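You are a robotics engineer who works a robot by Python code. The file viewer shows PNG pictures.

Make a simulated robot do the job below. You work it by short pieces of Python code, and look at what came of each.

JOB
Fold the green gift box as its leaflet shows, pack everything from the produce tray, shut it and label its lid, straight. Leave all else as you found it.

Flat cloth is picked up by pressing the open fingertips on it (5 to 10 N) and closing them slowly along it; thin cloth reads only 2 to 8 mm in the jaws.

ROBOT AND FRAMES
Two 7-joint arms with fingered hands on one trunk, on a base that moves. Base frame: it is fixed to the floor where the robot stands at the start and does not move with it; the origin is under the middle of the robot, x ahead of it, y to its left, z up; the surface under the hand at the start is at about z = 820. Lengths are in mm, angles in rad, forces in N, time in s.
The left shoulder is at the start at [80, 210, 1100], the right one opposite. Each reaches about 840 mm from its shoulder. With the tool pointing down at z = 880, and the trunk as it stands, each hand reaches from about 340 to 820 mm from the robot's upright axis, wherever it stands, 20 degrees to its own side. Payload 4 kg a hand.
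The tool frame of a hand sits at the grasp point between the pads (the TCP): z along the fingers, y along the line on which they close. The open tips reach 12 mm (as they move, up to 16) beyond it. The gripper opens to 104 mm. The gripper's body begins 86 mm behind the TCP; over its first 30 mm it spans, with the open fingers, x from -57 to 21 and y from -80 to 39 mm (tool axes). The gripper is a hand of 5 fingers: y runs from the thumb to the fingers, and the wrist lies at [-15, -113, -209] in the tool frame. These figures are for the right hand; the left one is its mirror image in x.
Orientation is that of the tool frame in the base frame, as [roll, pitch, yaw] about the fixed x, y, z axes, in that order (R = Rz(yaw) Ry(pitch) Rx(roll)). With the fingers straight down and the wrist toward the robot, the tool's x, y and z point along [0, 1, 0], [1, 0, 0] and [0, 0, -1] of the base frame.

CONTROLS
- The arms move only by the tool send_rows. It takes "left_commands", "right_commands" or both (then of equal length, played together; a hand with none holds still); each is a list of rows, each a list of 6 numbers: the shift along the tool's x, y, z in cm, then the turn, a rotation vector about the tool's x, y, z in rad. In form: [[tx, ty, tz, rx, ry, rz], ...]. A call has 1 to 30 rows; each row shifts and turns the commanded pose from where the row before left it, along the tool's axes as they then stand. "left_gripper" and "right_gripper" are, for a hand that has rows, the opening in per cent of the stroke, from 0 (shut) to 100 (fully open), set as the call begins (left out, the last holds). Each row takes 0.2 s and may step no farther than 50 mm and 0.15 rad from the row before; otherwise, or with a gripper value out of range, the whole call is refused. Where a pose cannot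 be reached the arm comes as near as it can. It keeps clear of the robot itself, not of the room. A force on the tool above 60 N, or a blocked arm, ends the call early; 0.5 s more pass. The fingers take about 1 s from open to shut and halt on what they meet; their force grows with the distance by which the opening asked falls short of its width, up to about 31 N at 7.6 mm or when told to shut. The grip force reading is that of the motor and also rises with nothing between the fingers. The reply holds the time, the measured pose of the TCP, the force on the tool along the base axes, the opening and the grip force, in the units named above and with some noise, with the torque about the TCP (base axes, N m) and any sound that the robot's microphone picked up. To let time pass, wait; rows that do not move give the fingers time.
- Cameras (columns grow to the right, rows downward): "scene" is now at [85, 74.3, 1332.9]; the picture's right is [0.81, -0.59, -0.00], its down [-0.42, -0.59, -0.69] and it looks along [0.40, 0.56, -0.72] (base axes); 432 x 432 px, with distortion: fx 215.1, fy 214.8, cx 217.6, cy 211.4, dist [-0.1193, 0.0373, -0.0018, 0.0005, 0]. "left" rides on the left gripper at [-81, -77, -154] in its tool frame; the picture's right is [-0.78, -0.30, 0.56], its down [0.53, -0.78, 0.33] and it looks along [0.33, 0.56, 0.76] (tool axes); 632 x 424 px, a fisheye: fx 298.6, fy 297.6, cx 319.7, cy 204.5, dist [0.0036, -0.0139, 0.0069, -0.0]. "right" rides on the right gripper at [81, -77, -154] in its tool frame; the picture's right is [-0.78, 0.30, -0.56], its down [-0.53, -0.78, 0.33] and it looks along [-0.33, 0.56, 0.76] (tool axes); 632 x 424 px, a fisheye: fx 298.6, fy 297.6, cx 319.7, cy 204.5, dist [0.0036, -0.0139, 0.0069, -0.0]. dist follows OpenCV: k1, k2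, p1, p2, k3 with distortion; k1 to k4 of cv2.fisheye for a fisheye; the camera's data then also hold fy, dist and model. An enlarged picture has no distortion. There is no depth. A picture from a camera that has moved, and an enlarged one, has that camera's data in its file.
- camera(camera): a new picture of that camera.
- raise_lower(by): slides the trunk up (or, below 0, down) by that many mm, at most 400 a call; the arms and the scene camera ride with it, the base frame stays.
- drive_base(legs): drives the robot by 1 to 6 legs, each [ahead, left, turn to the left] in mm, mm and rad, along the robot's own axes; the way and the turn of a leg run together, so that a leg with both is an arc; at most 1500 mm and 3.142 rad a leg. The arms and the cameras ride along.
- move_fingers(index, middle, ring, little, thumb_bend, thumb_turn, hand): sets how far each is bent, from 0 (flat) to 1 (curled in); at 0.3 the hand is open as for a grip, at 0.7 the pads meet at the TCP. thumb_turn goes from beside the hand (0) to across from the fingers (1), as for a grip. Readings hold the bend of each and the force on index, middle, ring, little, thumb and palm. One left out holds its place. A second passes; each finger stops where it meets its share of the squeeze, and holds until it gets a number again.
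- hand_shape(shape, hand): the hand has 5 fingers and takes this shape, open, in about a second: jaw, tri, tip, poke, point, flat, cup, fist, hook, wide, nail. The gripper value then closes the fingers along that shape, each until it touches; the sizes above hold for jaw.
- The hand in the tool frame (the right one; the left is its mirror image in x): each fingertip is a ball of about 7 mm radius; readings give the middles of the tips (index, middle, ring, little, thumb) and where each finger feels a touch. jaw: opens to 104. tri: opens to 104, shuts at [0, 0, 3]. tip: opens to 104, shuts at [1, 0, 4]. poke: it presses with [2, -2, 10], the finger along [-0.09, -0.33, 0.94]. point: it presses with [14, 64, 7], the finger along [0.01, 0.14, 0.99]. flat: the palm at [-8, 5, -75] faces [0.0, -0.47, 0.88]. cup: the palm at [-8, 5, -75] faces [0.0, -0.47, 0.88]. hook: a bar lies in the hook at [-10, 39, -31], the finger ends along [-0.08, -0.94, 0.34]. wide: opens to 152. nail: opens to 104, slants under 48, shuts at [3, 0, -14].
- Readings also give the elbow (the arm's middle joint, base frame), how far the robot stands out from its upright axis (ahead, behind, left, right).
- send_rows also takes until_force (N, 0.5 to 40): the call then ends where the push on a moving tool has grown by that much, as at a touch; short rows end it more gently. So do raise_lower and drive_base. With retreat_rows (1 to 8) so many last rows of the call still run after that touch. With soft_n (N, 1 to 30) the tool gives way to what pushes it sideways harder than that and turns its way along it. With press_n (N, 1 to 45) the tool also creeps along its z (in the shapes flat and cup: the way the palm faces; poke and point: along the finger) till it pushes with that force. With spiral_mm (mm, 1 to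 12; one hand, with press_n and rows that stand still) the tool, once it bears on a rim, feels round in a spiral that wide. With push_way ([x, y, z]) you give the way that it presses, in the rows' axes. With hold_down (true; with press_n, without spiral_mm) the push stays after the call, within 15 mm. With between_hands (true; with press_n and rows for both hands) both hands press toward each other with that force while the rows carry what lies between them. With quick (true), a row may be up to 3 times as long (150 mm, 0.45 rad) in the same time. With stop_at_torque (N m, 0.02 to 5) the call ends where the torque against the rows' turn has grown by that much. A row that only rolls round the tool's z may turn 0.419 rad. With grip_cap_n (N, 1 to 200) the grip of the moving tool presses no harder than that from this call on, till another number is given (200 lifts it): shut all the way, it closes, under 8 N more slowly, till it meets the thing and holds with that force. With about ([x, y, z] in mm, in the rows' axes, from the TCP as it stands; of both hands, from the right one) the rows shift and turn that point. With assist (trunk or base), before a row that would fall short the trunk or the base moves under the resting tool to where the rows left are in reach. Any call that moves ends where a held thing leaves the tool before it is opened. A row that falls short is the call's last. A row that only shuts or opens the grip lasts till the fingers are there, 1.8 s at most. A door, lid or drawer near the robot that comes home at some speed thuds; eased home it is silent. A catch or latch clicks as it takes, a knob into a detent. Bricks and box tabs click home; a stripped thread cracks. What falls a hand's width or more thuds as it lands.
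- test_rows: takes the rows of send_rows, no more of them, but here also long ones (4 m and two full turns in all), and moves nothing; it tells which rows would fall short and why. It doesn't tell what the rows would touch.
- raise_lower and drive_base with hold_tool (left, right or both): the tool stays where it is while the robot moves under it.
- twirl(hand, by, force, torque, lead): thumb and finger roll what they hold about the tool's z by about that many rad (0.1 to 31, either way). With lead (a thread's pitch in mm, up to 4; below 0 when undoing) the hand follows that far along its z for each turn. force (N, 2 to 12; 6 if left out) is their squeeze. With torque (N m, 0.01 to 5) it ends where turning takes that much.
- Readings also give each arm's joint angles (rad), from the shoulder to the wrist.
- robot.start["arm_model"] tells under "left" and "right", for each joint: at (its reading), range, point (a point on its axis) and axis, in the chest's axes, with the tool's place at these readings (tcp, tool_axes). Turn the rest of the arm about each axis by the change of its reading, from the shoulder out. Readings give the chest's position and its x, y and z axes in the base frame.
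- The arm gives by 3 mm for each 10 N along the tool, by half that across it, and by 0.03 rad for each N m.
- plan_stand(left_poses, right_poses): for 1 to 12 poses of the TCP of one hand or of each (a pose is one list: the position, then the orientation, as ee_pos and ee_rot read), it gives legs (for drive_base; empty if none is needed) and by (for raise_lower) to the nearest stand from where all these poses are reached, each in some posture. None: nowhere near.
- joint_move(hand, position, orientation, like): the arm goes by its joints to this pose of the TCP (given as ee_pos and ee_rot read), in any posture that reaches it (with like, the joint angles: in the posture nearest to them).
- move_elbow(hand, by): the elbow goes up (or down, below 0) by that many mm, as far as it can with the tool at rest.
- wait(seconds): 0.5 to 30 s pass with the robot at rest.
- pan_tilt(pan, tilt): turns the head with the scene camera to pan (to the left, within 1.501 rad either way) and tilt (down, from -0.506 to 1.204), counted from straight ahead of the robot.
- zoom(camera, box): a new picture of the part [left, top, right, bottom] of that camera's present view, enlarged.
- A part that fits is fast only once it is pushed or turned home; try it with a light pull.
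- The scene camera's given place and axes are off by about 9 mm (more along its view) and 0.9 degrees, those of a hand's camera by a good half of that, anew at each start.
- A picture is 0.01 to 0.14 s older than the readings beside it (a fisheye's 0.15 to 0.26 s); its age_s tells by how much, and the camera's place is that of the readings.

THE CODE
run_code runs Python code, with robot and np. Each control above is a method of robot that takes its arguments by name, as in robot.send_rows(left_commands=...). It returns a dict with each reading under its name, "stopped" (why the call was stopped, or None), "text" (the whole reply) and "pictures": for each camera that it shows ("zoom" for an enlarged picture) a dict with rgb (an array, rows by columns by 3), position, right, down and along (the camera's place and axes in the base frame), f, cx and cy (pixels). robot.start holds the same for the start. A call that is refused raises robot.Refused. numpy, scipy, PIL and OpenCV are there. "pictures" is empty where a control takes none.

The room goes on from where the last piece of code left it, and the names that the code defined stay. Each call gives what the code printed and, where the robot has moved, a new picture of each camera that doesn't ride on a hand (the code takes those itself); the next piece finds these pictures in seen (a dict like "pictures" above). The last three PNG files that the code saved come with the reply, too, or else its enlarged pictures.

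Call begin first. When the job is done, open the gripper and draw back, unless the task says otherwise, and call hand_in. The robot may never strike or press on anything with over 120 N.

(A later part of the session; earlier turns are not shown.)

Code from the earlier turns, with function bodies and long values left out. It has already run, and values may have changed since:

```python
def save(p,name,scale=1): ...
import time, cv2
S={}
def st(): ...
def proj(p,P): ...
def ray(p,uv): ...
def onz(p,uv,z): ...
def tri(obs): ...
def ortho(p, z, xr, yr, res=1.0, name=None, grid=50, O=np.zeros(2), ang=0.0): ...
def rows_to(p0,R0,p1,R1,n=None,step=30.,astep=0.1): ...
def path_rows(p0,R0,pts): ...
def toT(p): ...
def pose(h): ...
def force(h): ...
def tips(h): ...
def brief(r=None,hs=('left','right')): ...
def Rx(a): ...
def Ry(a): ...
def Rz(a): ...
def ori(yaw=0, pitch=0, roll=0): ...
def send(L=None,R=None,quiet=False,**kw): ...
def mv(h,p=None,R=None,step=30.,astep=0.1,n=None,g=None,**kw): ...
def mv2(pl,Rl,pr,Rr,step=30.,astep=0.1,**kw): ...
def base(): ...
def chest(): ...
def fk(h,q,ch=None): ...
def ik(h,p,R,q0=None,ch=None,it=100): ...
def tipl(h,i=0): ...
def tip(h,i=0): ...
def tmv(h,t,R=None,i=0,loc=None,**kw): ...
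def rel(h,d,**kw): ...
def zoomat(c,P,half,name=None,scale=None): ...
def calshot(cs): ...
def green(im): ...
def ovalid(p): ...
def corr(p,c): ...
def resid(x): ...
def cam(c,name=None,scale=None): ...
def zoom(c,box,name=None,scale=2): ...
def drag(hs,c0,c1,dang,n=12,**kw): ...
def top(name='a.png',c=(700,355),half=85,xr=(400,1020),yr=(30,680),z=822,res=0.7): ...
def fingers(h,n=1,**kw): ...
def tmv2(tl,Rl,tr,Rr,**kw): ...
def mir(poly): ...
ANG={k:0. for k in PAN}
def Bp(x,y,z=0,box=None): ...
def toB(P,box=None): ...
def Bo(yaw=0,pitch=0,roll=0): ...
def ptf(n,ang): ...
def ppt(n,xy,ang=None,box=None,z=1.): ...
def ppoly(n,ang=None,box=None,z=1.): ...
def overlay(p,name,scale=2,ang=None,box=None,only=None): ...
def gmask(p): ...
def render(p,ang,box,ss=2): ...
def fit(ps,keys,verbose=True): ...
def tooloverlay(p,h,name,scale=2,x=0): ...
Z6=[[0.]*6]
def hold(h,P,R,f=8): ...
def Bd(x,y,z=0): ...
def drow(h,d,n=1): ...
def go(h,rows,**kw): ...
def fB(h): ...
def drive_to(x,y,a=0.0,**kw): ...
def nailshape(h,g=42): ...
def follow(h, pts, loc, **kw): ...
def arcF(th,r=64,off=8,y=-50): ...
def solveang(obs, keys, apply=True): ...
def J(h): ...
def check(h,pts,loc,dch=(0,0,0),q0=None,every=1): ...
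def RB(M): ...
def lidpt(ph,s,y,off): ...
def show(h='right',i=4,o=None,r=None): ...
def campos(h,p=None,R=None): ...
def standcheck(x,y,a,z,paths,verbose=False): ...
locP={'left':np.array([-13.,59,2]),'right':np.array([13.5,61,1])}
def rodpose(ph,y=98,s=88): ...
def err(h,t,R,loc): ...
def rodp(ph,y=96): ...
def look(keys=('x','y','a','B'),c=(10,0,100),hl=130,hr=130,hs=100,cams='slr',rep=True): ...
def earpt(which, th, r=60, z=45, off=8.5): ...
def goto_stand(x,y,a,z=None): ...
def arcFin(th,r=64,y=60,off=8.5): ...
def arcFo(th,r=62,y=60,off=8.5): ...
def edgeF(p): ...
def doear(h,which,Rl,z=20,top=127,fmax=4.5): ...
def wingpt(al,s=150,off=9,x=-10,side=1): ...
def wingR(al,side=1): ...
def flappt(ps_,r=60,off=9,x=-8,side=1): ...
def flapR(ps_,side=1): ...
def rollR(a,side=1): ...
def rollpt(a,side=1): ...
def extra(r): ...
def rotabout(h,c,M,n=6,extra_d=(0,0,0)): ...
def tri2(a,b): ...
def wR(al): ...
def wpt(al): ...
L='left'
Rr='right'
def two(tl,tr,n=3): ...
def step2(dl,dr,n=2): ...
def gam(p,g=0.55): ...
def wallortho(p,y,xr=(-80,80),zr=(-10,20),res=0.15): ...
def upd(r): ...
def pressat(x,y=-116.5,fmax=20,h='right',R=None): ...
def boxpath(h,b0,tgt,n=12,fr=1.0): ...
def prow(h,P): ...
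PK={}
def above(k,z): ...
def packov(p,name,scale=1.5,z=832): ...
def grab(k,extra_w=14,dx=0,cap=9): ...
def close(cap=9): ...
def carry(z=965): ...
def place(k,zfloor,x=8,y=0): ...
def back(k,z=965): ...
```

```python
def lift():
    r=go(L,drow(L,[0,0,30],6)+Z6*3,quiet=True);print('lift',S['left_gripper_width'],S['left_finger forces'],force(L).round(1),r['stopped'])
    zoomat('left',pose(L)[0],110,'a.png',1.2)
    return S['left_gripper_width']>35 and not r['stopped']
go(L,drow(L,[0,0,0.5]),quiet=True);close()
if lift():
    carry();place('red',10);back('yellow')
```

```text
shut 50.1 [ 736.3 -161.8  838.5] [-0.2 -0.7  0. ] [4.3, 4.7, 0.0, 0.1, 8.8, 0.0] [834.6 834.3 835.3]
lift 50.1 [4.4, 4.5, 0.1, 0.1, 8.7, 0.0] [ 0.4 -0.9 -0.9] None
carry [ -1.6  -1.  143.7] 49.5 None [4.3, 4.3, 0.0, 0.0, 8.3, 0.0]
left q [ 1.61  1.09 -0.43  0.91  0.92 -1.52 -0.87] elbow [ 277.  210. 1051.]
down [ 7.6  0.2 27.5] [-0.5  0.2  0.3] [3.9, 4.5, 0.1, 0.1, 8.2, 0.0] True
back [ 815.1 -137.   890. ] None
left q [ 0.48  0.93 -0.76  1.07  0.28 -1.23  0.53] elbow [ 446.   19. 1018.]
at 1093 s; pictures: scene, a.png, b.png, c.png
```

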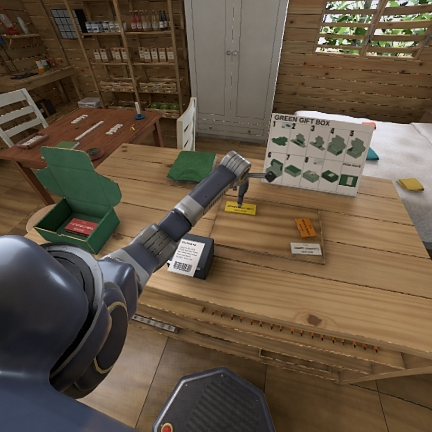

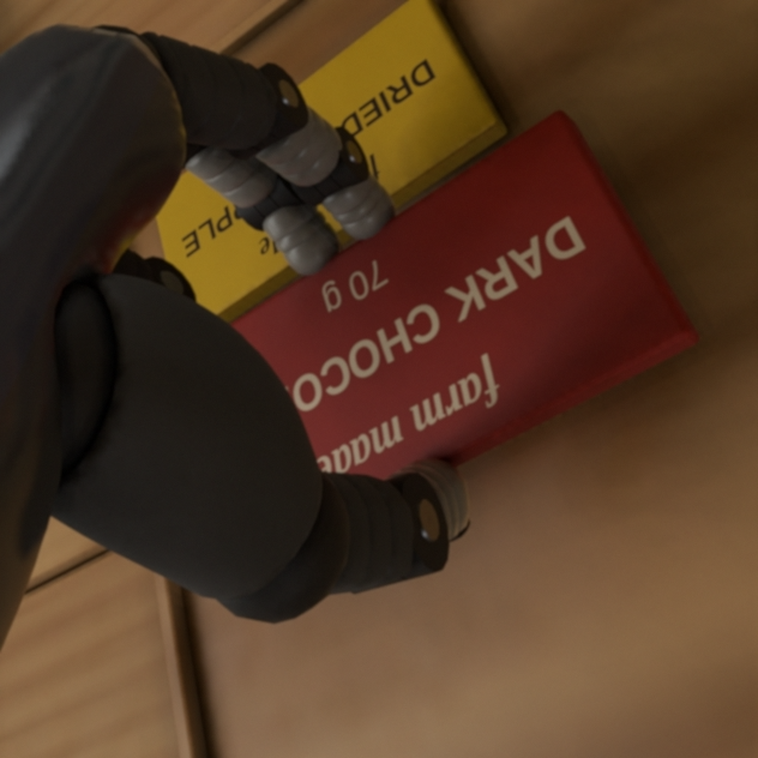

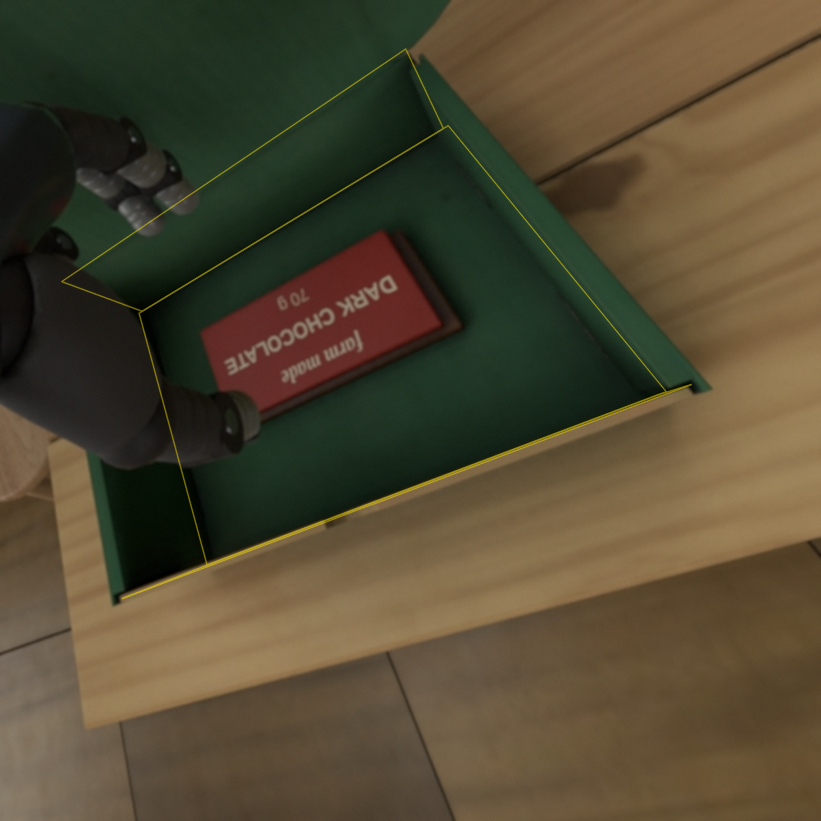

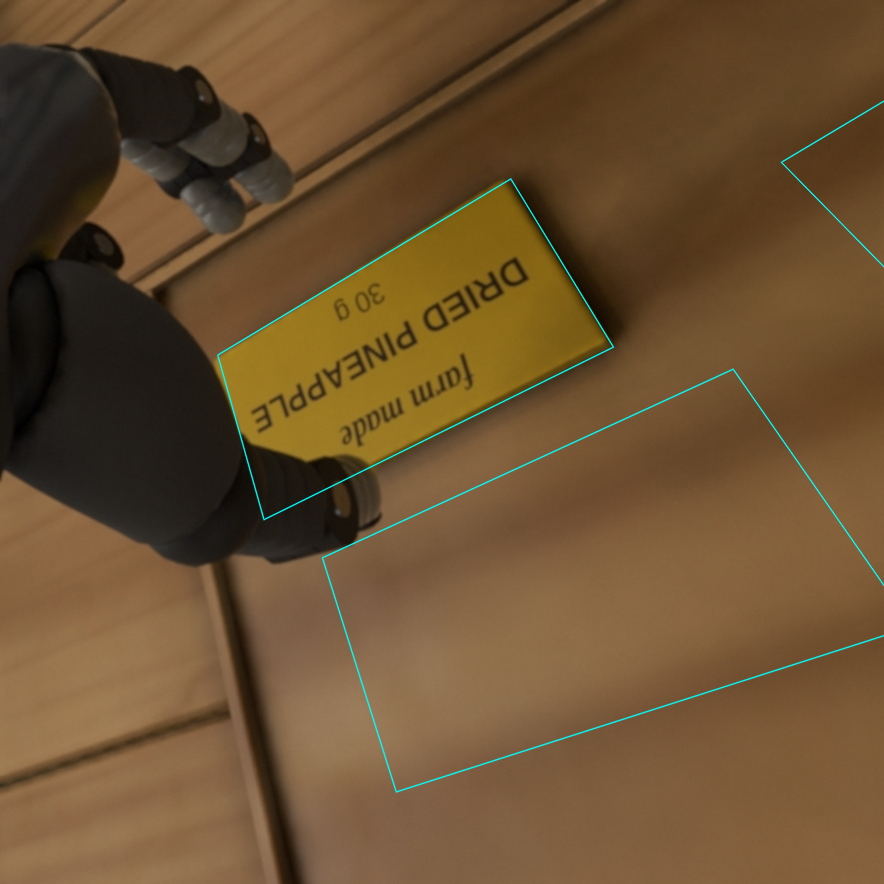

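```python
upd(robot.move_elbow(hand=L,by=50));J(L)
grab('yellow',14,1);go(L,drow(L,[0,0,0.6]),quiet=True);close()
if lift():
    carry();place('yellow',22);back('orange')
```

```text
left q [ 0.62  1.12 -1.22  1.06  0.59 -1.14  0.76] elbow [ 470.   66. 1070.]
touch [ 814.  -138.   837.7] [ 0.  -0.4  0.7] [0.0, 0.2, 0.0, 0.1, 0.0, 0.1] [833.8 833.5 834.8]
shut 48.8 [ 813.6 -138.3  838.1] [ 0.3 -0.2  0.8] [4.6, 4.7, 0.0, 0.1, 9.2, 0.0] [834.2 834.4 834.2]
lift 48.6 [4.3, 4.7, 0.0, 0.0, 8.8, 0.0] [ 0.8 -0.5 -0.2] None
carry [  0.9  -2.  145.5] 48.6 None [4.6, 4.2, 0.1, 0.1, 8.7, 0.0]
left q [ 1.61  1.08 -0.41  0.92  0.9  -1.53 -0.87] elbow [ 279.  212. 1047.]
down [ 7.7  0.4 35.4] [-0.2 -0.   0.2] [4.1, 4.5, 0.0, 0.0, 8.7, 0.0] True
back [ 778.5 -391.4  888.1] None
left q [-0.07  1.31 -0.64  0.21  1.13 -1.03 -0.93] elbow [ 491. -128. 1113.]
at 1135 s; pictures: scene, a.png, b.png, c.png
```

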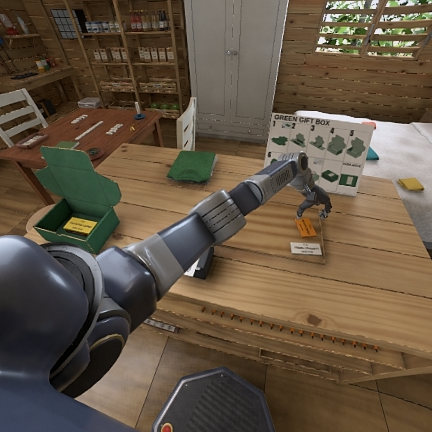

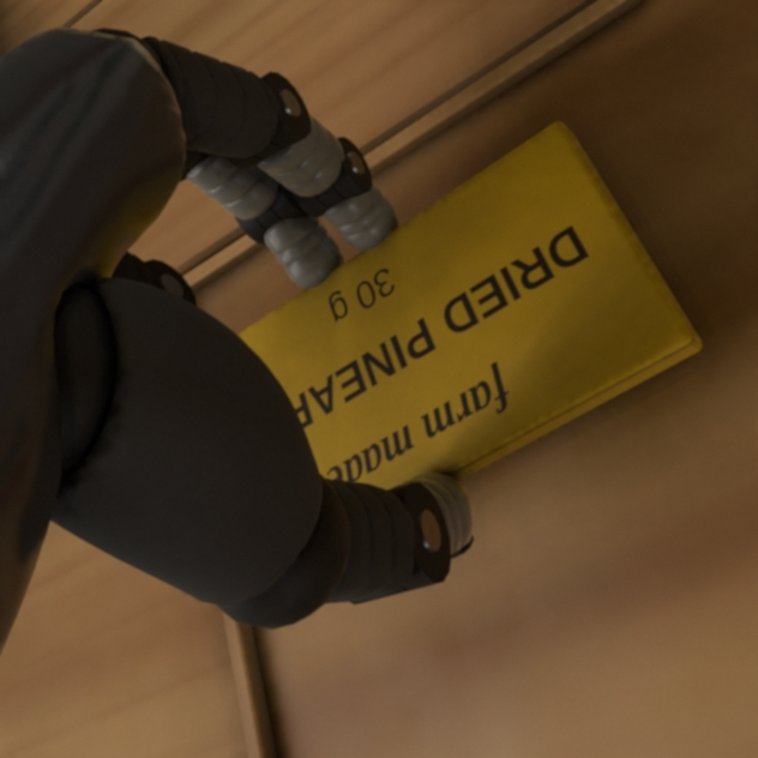

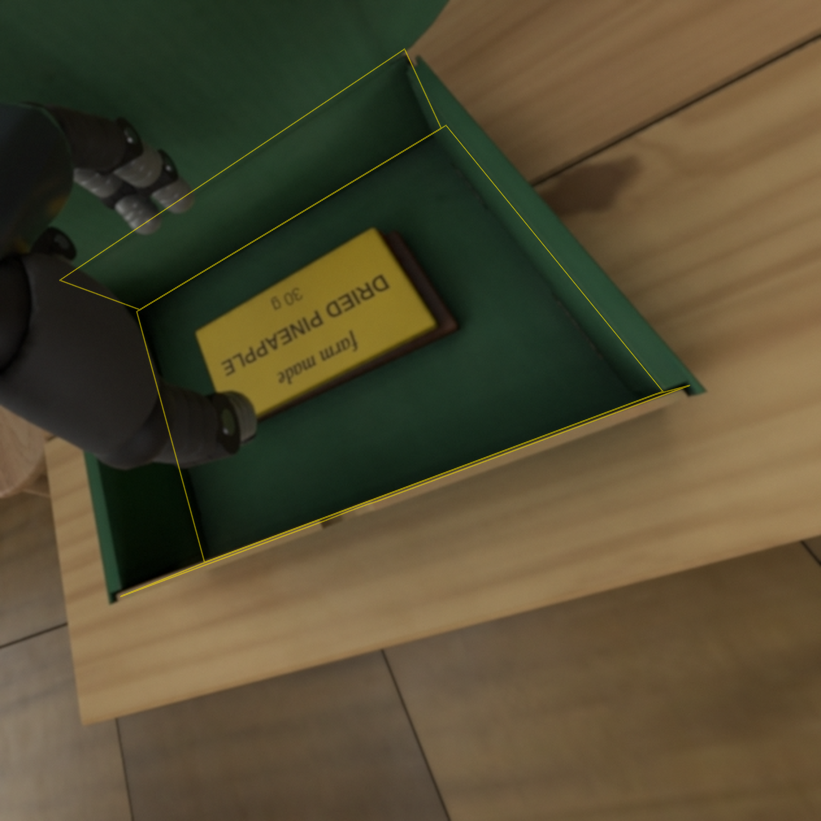

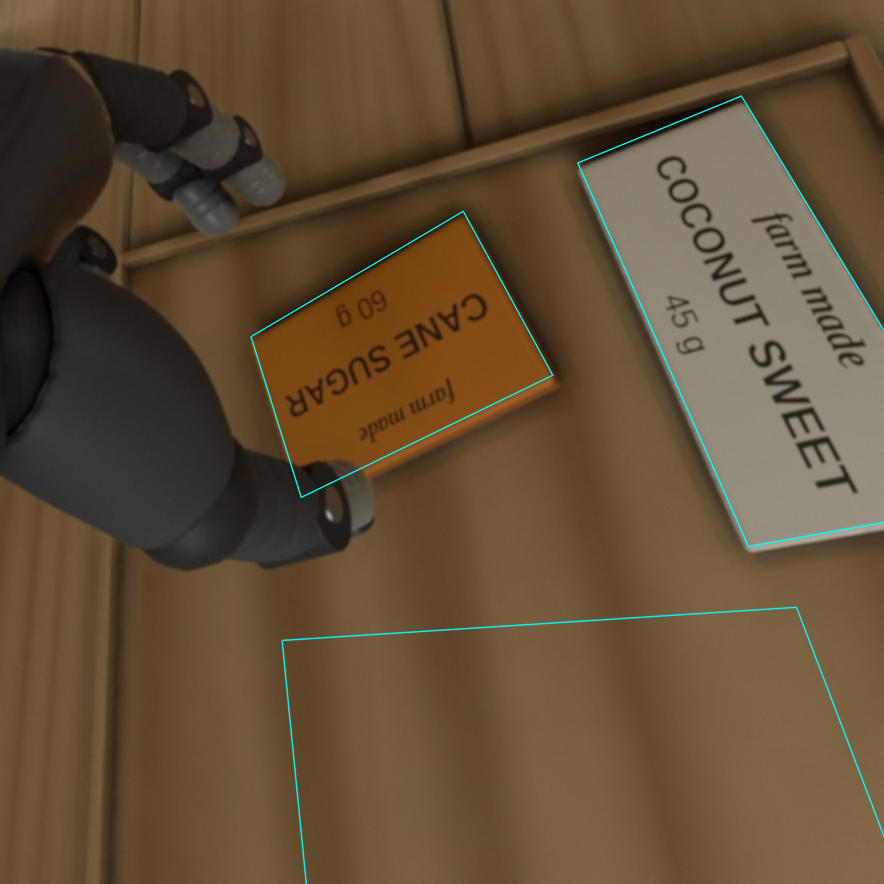

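```python
upd(robot.raise_lower(by=-70,hold_tool='both'));J(L)
grab('orange',11,-1);J(L);go(L,drow(L,[0,0,0.6]),quiet=True);close()
if lift():
    upd(robot.raise_lower(by=60));J(L)
    carry();place('orange',31);back('white')
```

```text
left q [-0.01  1.37 -0.72  0.35  1.14 -1.16 -0.79] elbow [ 501. -114. 1063.]
touch [ 773.  -388.5  838.1] [0.8 0.4 0.2] [0.0, 0.5, 0.1, 0.0, 0.0, 0.0] [833.8 834.2 835.1]
left q [-0.02  1.29 -0.7   0.34  1.13 -1.08 -0.85] elbow [ 493. -114. 1038.]
shut 48.2 [ 774.5 -389.8  838.2] [-0.2 -0.5  0.5] [4.1, 4.9, 0.0, 0.0, 8.8, 0.0] [833.9 834.5 835.6]
lift 48.2 [4.0, 4.5, 0.1, 0.0, 8.7, 0.1] [ 0.5  0.1 -0.4] None
left q [-0.    1.32 -0.71  0.39  1.13 -1.14 -0.8 ] elbow [ 502. -111. 1107.]
carry [  0.3  -1.7 141.5] 48.6 None [4.5, 4.4, 0.0, 0.1, 8.8, 0.0]
left q [ 1.6   1.09 -0.39  0.91  0.9  -1.54 -0.87] elbow [ 279.  214. 1045.]
down [ 8.9 -0.3 43.9] [ 0.  -1.3  0.6] [4.2, 4.8, 0.0, 0.0, 8.8, 0.0] True
back [ 675.1 -390.9  886.9] None
left q [-0.12  0.98 -0.84  1.06  0.07 -1.57  1.23] elbow [ 451. -125. 1020.]
at 1180 s; pictures: scene, a.png, b.png, c.png
```

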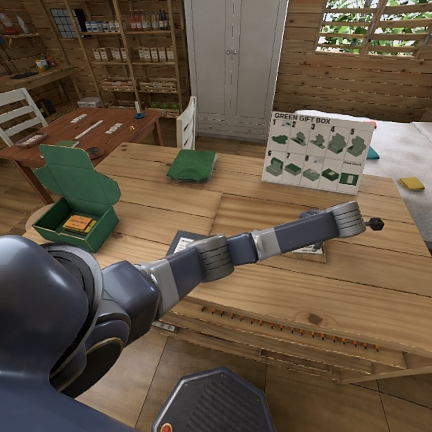

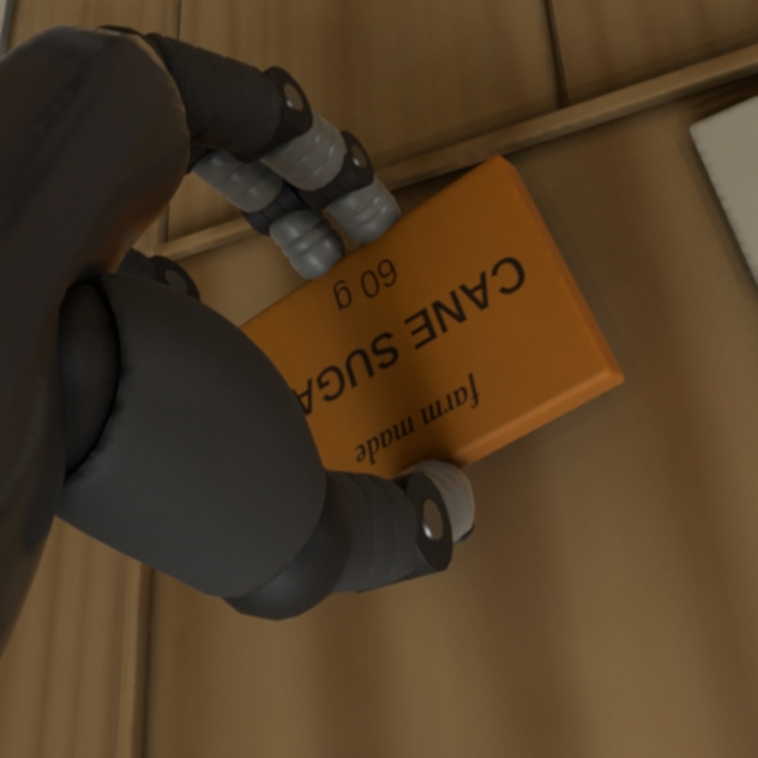

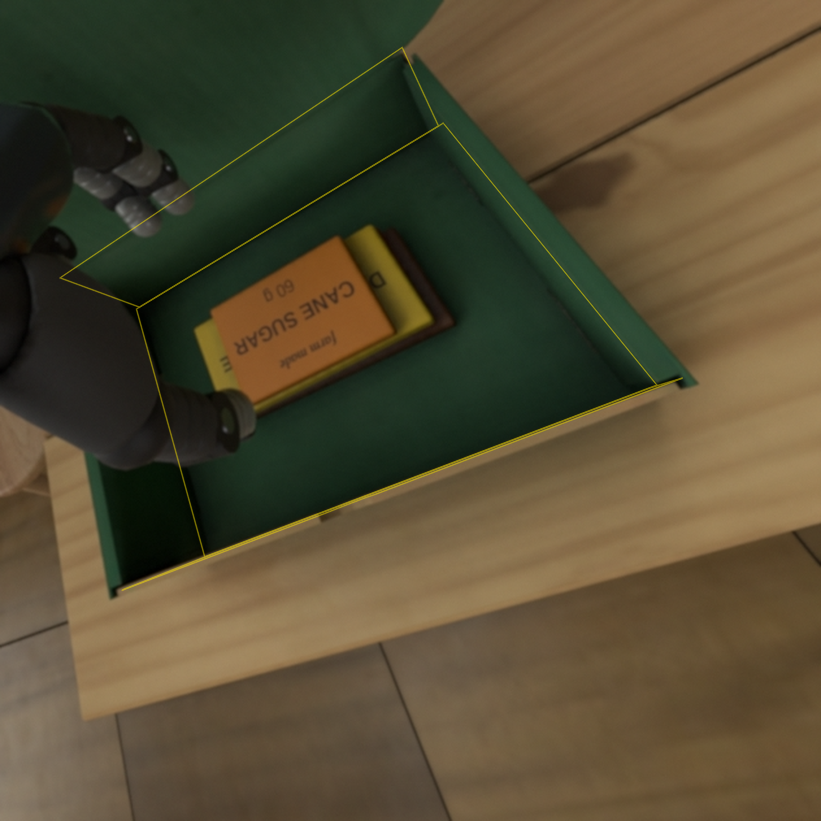

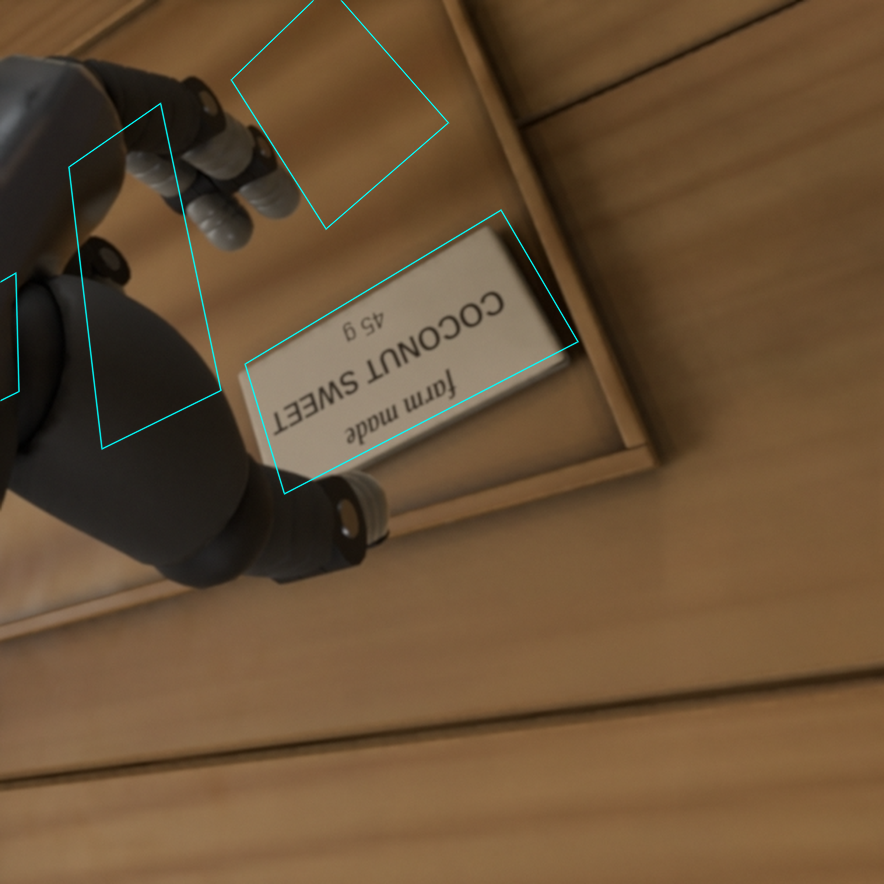

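```python
upd(robot.move_elbow(hand=L,by=60));st();J(L)
p=zoomat('left',above('white',834),110);packov(p,'a.png',1.4,z=834)
ortho(p,834,(610,740),(-470,-310),0.16,'b.png',10)
```

```text
left q [ 0.    1.2  -1.32  1.05  0.48 -1.51  1.47] elbow [ 492.  -98. 1084.]
at 1186 s; pictures: scene, a.png, b.png
```

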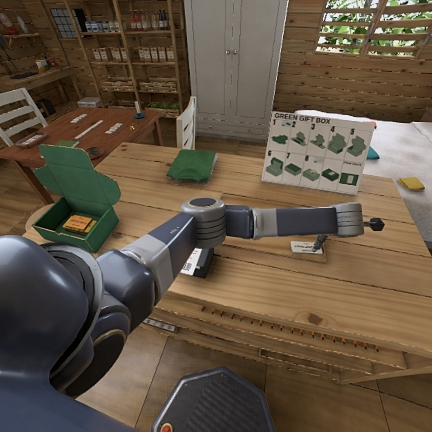

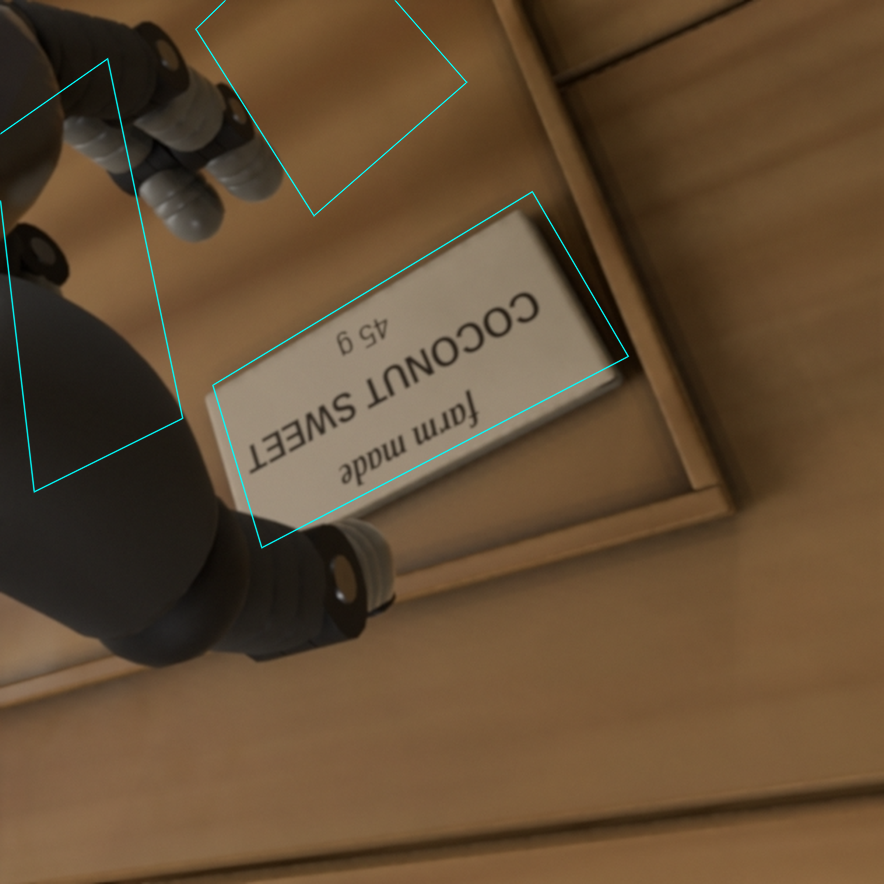

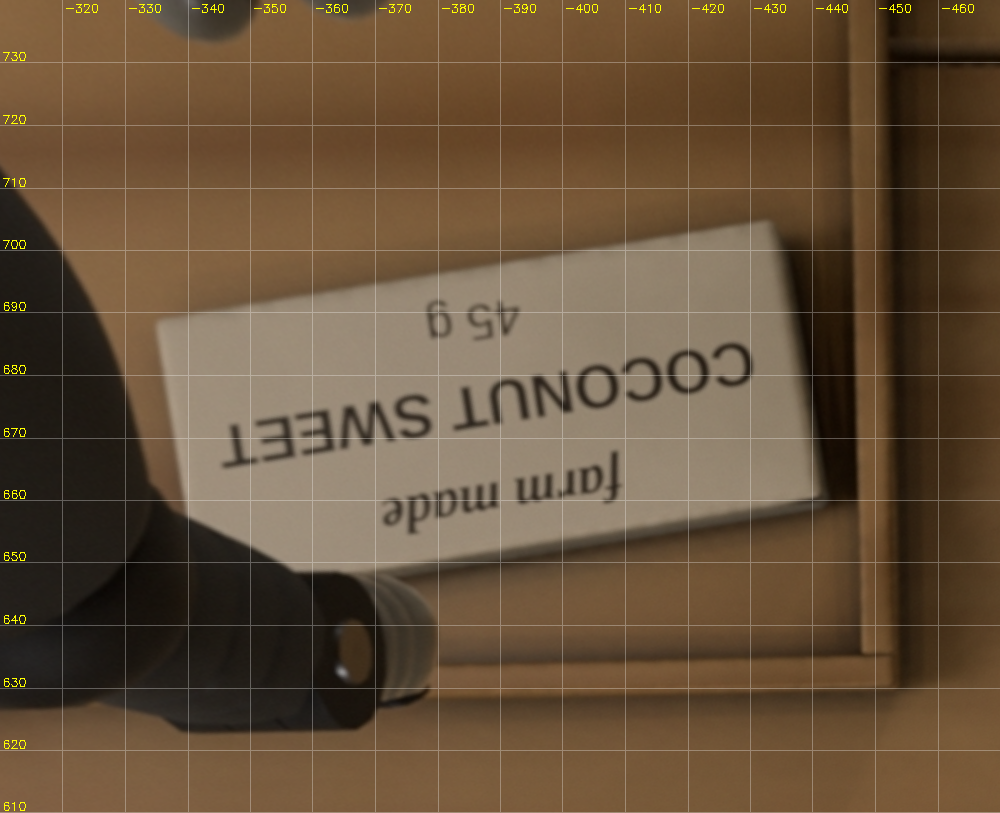

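```python
PK['white']['c']=np.array([675.5,-388.3])
grab('white',10,2.3);J(L);go(L,drow(L,[0,0,0.6]),quiet=True);close()
if lift():
    carry();place('white',41)
    mv(L,[470,330,1050],ori(-10),quiet=True)
    upd(robot.pan_tilt(pan=0.3,tilt=0.85))
    zoomat('scene',[740,-200,830],90,'c.png',2.2)
```

```text
touch [ 678.5 -387.9  836.5] [ 0.3 -0.6  0.2] [0.0, 0.0, 0.1, 0.1, 0.0, 0.0] [832.4 832.7 833.7]
left q [-0.01  1.12 -1.34  0.97  0.43 -1.41  1.49] elbow [ 482. -101. 1064.]
shut 39.9 [ 678.7 -387.8  836.4] [0.2 0.7 0.3] [4.3, 4.2, 0.1, 0.0, 8.3, 0.0] [832.6 832.3 832.8]
lift 39.7 [4.1, 4.1, 0.0, 0.0, 8.3, 0.0] [ 0.5 -0.5 -1.1] None
carry [ -0.2   1.8 143.3] 38.8 None [4.4, 4.3, 0.1, 0.0, 8.6, 0.0]
left q [ 1.62  1.11 -0.44  0.89  0.94 -1.53 -0.87] elbow [ 278.  219. 1051.]
down [ 8.9 -0.8 53.9] [-0.1  0.   1. ] [4.4, 4.6, 0.0, 0.0, 8.7, 0.0] True
at 1224 s; pictures: scene, a.png, b.png, c.png
```

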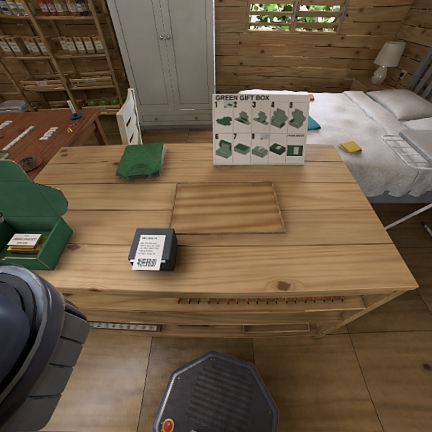

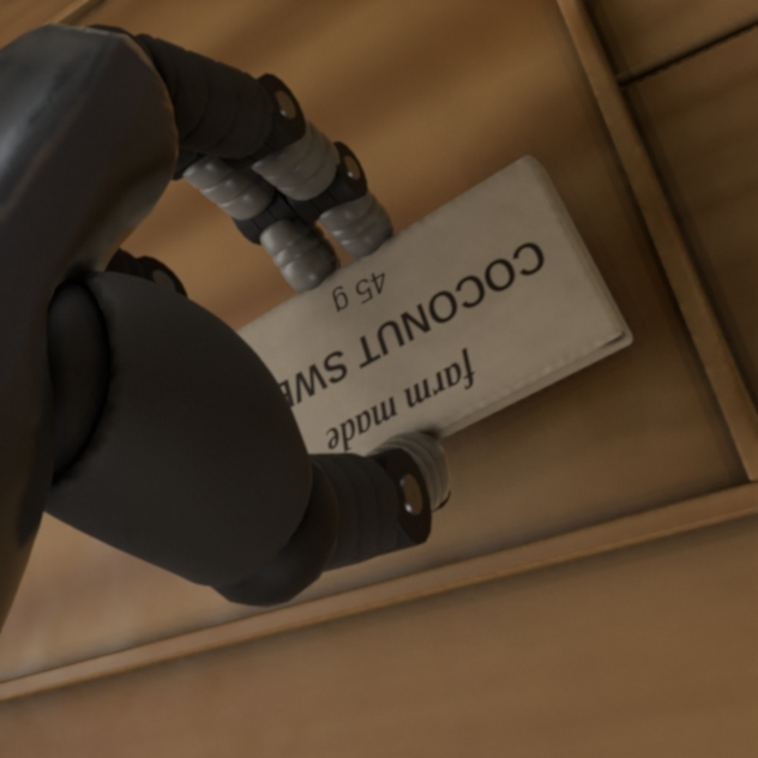

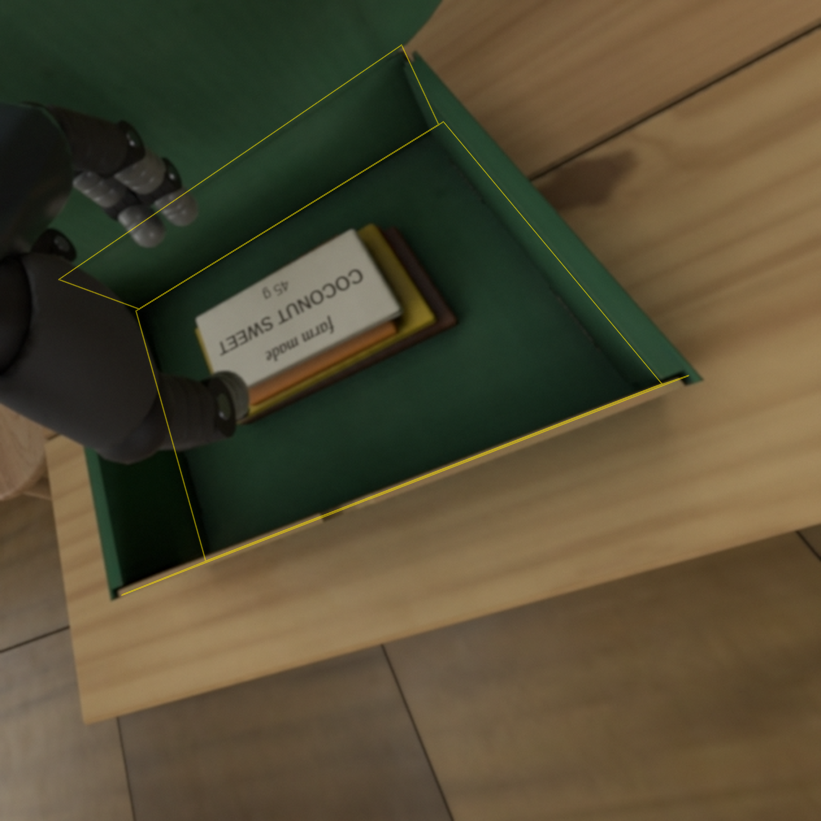

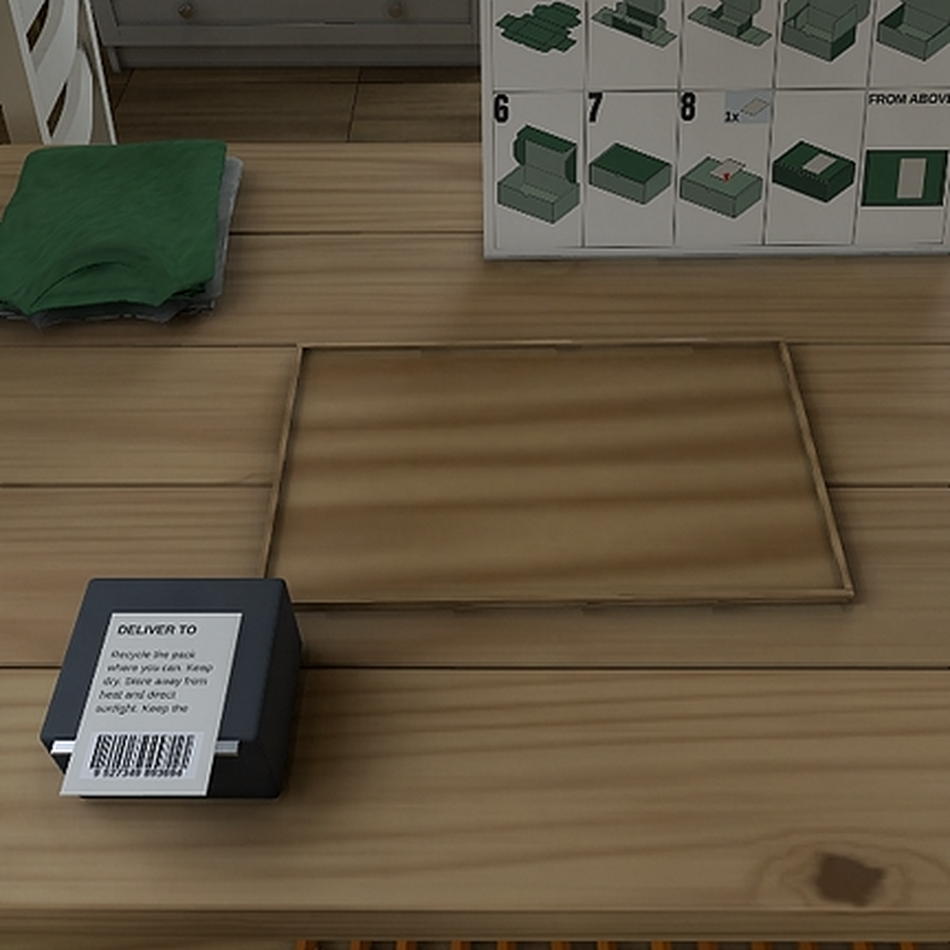

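```python
upd(robot.pan_tilt(pan=0.0,tilt=0.5))
p=cam('scene');u=proj(p,[1045,-550,880]);print(u)
pa=zoom('scene',[u[0]-50,u[1]-36,u[0]+22,u[1]+36],'a.png',2.5)
upd(robot.pan_tilt(pan=0.6,tilt=0.95))
pS=zoomat('scene',[520,-40,900],45,'b.png',2.5);print(pS['position'])
```

```text
[226.26  229.015]
[ 195.328 -197.48  1415.429]
at 1232 s; pictures: scene, a.png, b.png
```

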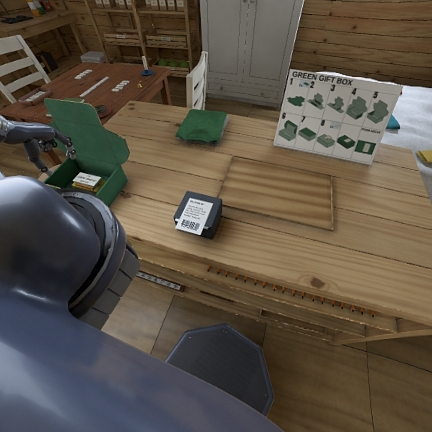

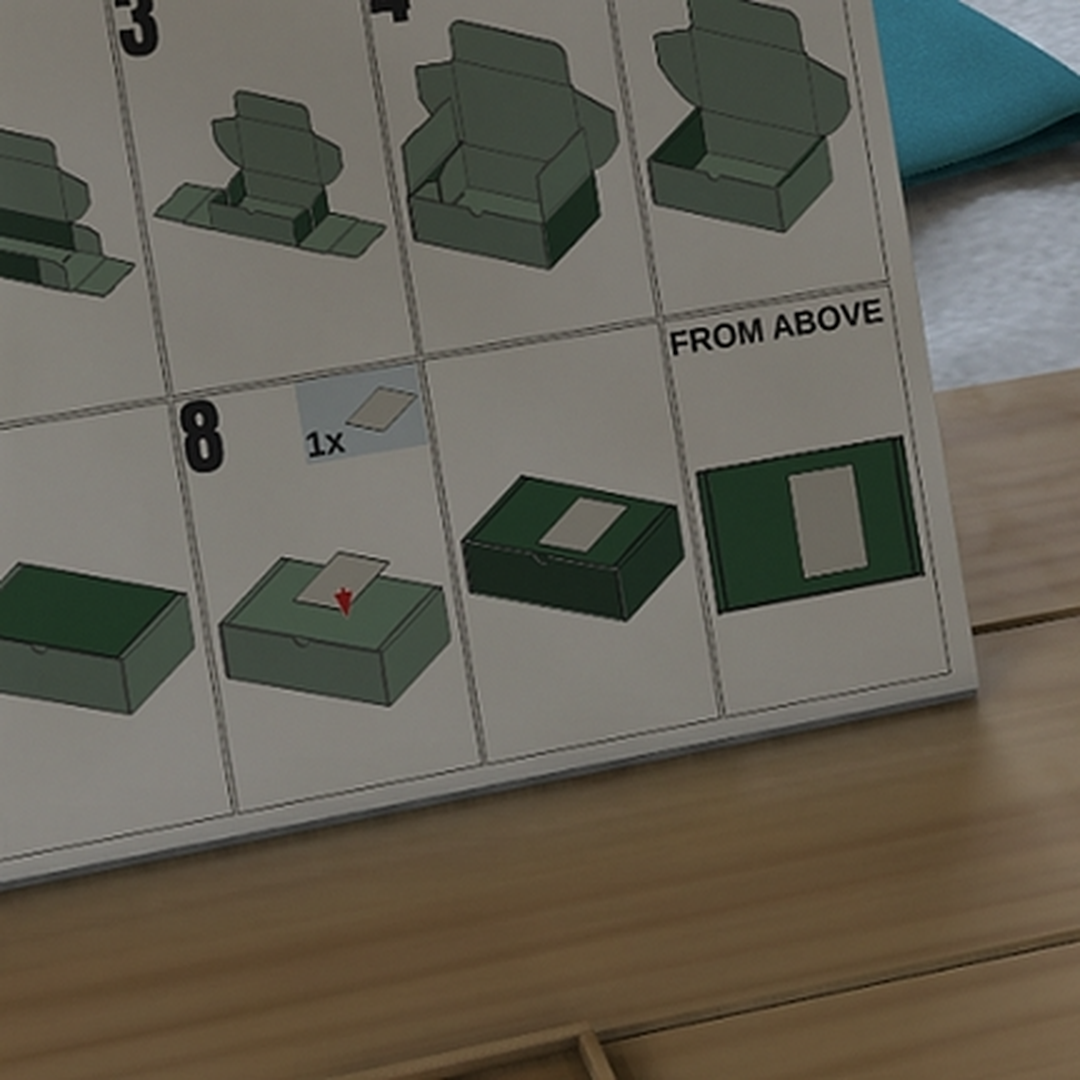

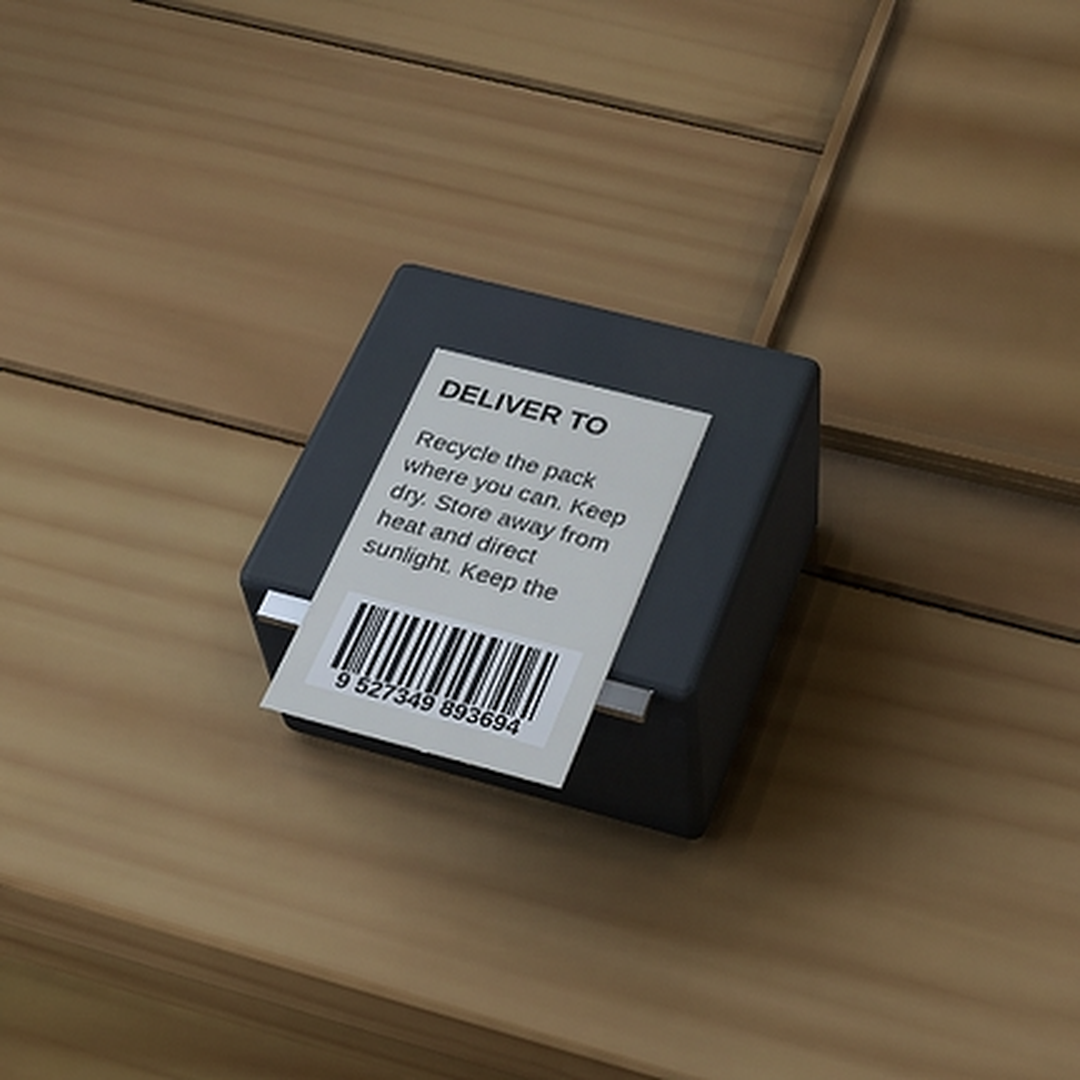

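```python
Hm=cv2.getPerspectiveTransform(np.float32([(697,471),(903,436),(924,575),(718,614)]),np.float32([(78.5,120.5),(78.5,-120.5),(-78.5,-120.5),(-78.5,120.5)]))
print(cv2.perspectiveTransform(np.float32([[(789,475),(854,465),(869,568),(804,579)]]),Hm).round(1))
b,hd=base()
mv(L,np.r_[b+Rz(np.degrees(hd))[:2,:2]@[340,290],1080],ori(np.degrees(hd)-20,10),quiet=True,grip_cap_n=200)
upd(robot.hand_shape(shape='point',hand=L));upd(robot.hand_shape(shape='point',hand=Rr))
drive_to(40,420,0.0)
upd(robot.raise_lower(by=60));upd(robot.pan_tilt(pan=0.0,tilt=0.8))
print(base(),S['chest position'],pose(L)[0],pose(Rr)[0]);J(L);J(Rr)
ps=look(('x','y','a','B'),cams='s',c=(10,0,130),hs=80)
def lidframe():
    B_=np.radians(ANG['B']);el=B_+np.radians(ANG['lid'])
    return np.array([77.5+77*np.cos(B_),0,1+77*np.sin(B_)]),np.array([np.cos(el),0,np.sin(el)]),np.array([-np.sin(el),0,np.cos(el)])
def lp(s,y,d):
    H,dl,ni=lidframe();return Bp(*(H+s*dl+d*ni+[0,y,0]))
def dustpt(psi,side,s=100,r=54,off=9):
    t=np.radians(psi);return lp(s,side*(109+r*np.cos(t)+off*np.sin(t)),r*np.sin(t)-off*np.cos(t))
def dustR(psi,side): return Bo(-side*np.interp(psi,[0,90,140],[88,62,28]),20)
print(toB(lp(150.5,109,0)),toB(ppoly('lid')).round(1), toB(ppoly('tuck')).round(1))
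for side,h in((-1,Rr),(1,L)): check(h,[(dustpt(a,side),dustR(a,side)) for a in(-10,45,90,130)],locP[h])
```

```text
[[[ 57.2  17.8]
  [ 55.8 -58.4]
  [-59.6 -57.9]
  [-58.3  18.4]]]
base (array([ 36.588, 429.332]), 0.0040000000000000036) None
(array([ 36.588, 429.332]), 0.0030000000000000027) [-113.4, 412.5, 1260.3] [ 379.015  714.27  1140.8  ] [ 372.936   91.489 1156.8  ]
left q [ 1.52  0.94 -0.7   2.33  1.45 -1.78  0.07] elbow [ 118.  866. 1070.]
right q [ 1.5   0.95 -0.53  2.27  1.4  -1.92  0.09] elbow [ 124.  -17. 1070.]
{'x': 555.3, 'y': 420.4, 'a': 0.4} {'B': 85.7}
[ 90.158 109.    228.127] [[  83.4 -109.    79.8]
 [  90.3 -109.   230.1]
 [  90.3  109.   230.1]
 [  83.4  109.    79.8]] [[  90.3 -103.   230.1]
 [  91.1 -103.   283.1]
 [  91.3  -97.   296.1]
 [  91.4  -84.   302.1]
 [  91.4   84.   302.1]
 [  91.3   97.   296.1]
 [  91.1  103.   283.1]
 [  90.3  103.   230.1]]
0 err 5 1.9 [ 0.35  1.35 -0.77  0.05  1.71 -1.67 -1.89] elbow [ 384.  103. 1179.] wrist [ 672.   27. 1138.]
1 err 0 0.0 [ 0.73  0.97 -0.82  0.96  1.63 -1.51 -1.36] elbow [ 286.   44. 1079.] wrist [ 581.   31. 1137.]
2 err 0 0.0 [ 0.89  0.74 -0.9   1.42  1.43 -1.33 -1.01] elbow [ 226.   54. 1031.] wrist [ 506.   80. 1138.]
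3 err 0 0.0 [ 0.96  0.44 -1.06  1.85  0.77 -1.1  -0.36] elbow [172. 106. 985.] wrist [ 420.  180. 1138.]
0 err 3 1.0 [ 0.34  1.34 -0.85  0.05  1.8  -1.66 -1.88] elbow [ 384.  746. 1180.] wrist [ 672.  819. 1136.]
1 err 0 0.0 [ 0.77  0.98 -0.91  1.    1.69 -1.45 -1.33] elbow [ 279.  815. 1083.] wrist [ 575.  812. 1136.]
2 err 0 0.0 [ 0.95  0.77 -1.02  1.45  1.47 -1.25 -0.97] elbow [ 220.  809. 1039.] wrist [ 501.  762. 1137.]
3 err 0 0.0 [ 1.03  0.49 -1.2   1.87  0.75 -1.04 -0.26] elbow [171. 761. 993.] wrist [ 415.  660. 1137.]
at 1249 s; pictures: scene, a.png
```

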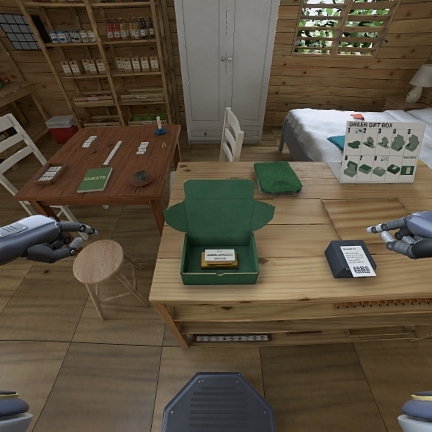

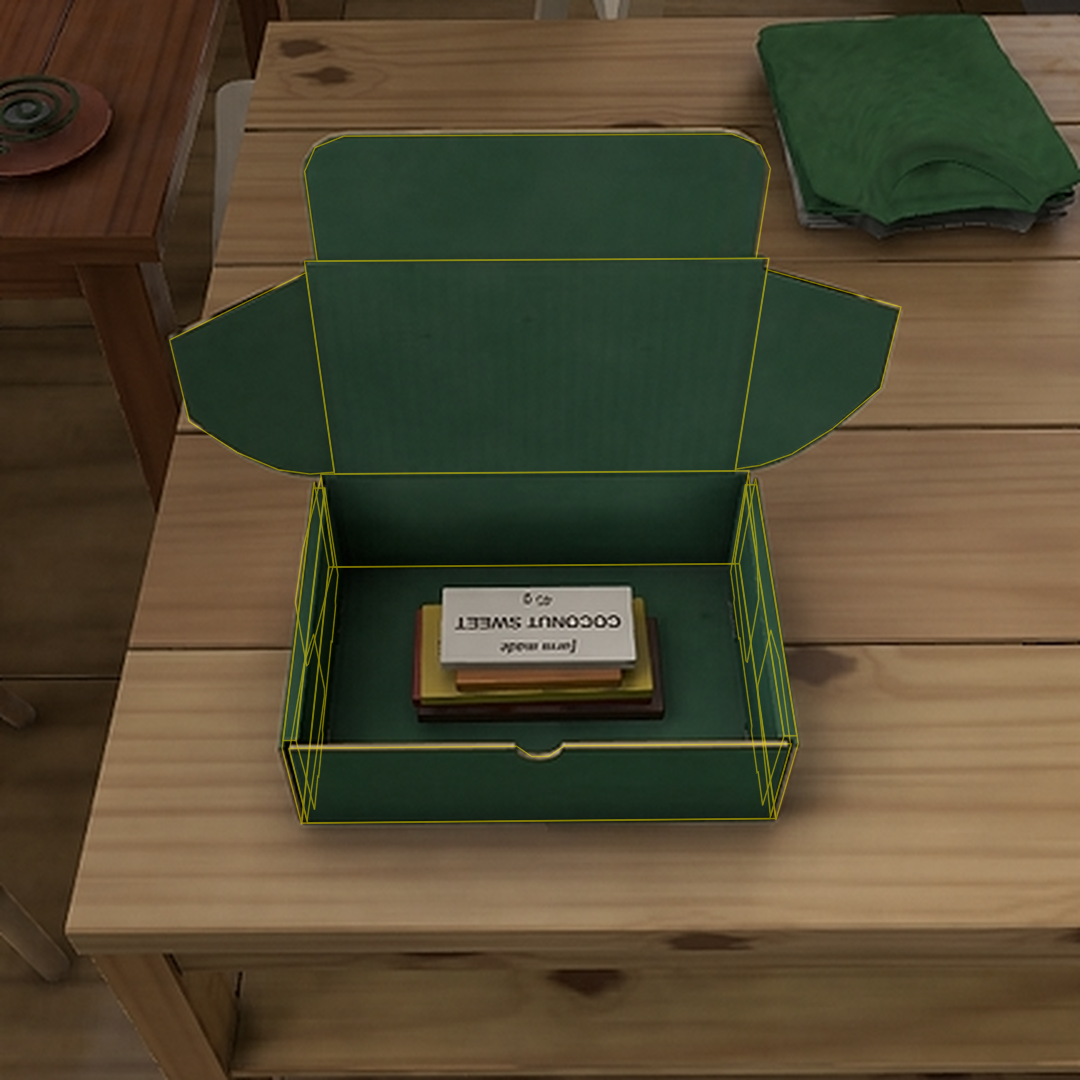

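```python
drive_to(100,421,0.0)
upd(robot.pan_tilt(pan=0.0,tilt=0.88))
ps=look(('x','y','a','B'),cams='s',c=(10,0,130),hs=85)
follow(L,[(Bp(-40,120,190),Bo(-45,0)),(Bp(0,10,130),Bo(-55,-5))],locP[L],quiet=True,step=30)
hold(L,Bp(4,8,59),Bo(-55,-5),11)
r=follow(Rr,[(Bp(20,-235,200),Bo(70,20)),(Bp(112,-215,182),dustR(0,-1)),(dustpt(-10,-1),dustR(0,-1))],locP[Rr],quiet=True,step=25);show(Rr,0,r=r);J(Rr)
ps=look(None,cams='sr',c=(60,-100,160),hs=70)
```

```text
base (array([102.103, 415.465]), 0.0040000000000000036) None
{'x': 554.8, 'y': 421.2, 'a': 0.3} {'B': 85.3}
hold left [ 4.8  3.4 56.5] [-1.8  1.7 11.1] [9.7, 0.0, 0.0, 0.0, 0.1, 0.0] None
[ 109.3 -165.1  176.2] [-0.7 -0.2  0. ] [0.0, 0.0, 0.0, 0.1, 0.1, 0.0] | [ 4.1  5.  54.2] [-0.1 -0.9 11.3] None
right q [ 0.62  1.09 -0.83  0.71  1.71 -1.67 -1.58] elbow [ 387.   47. 1110.]
at 1264 s; pictures: scene, a.png, c.png
```

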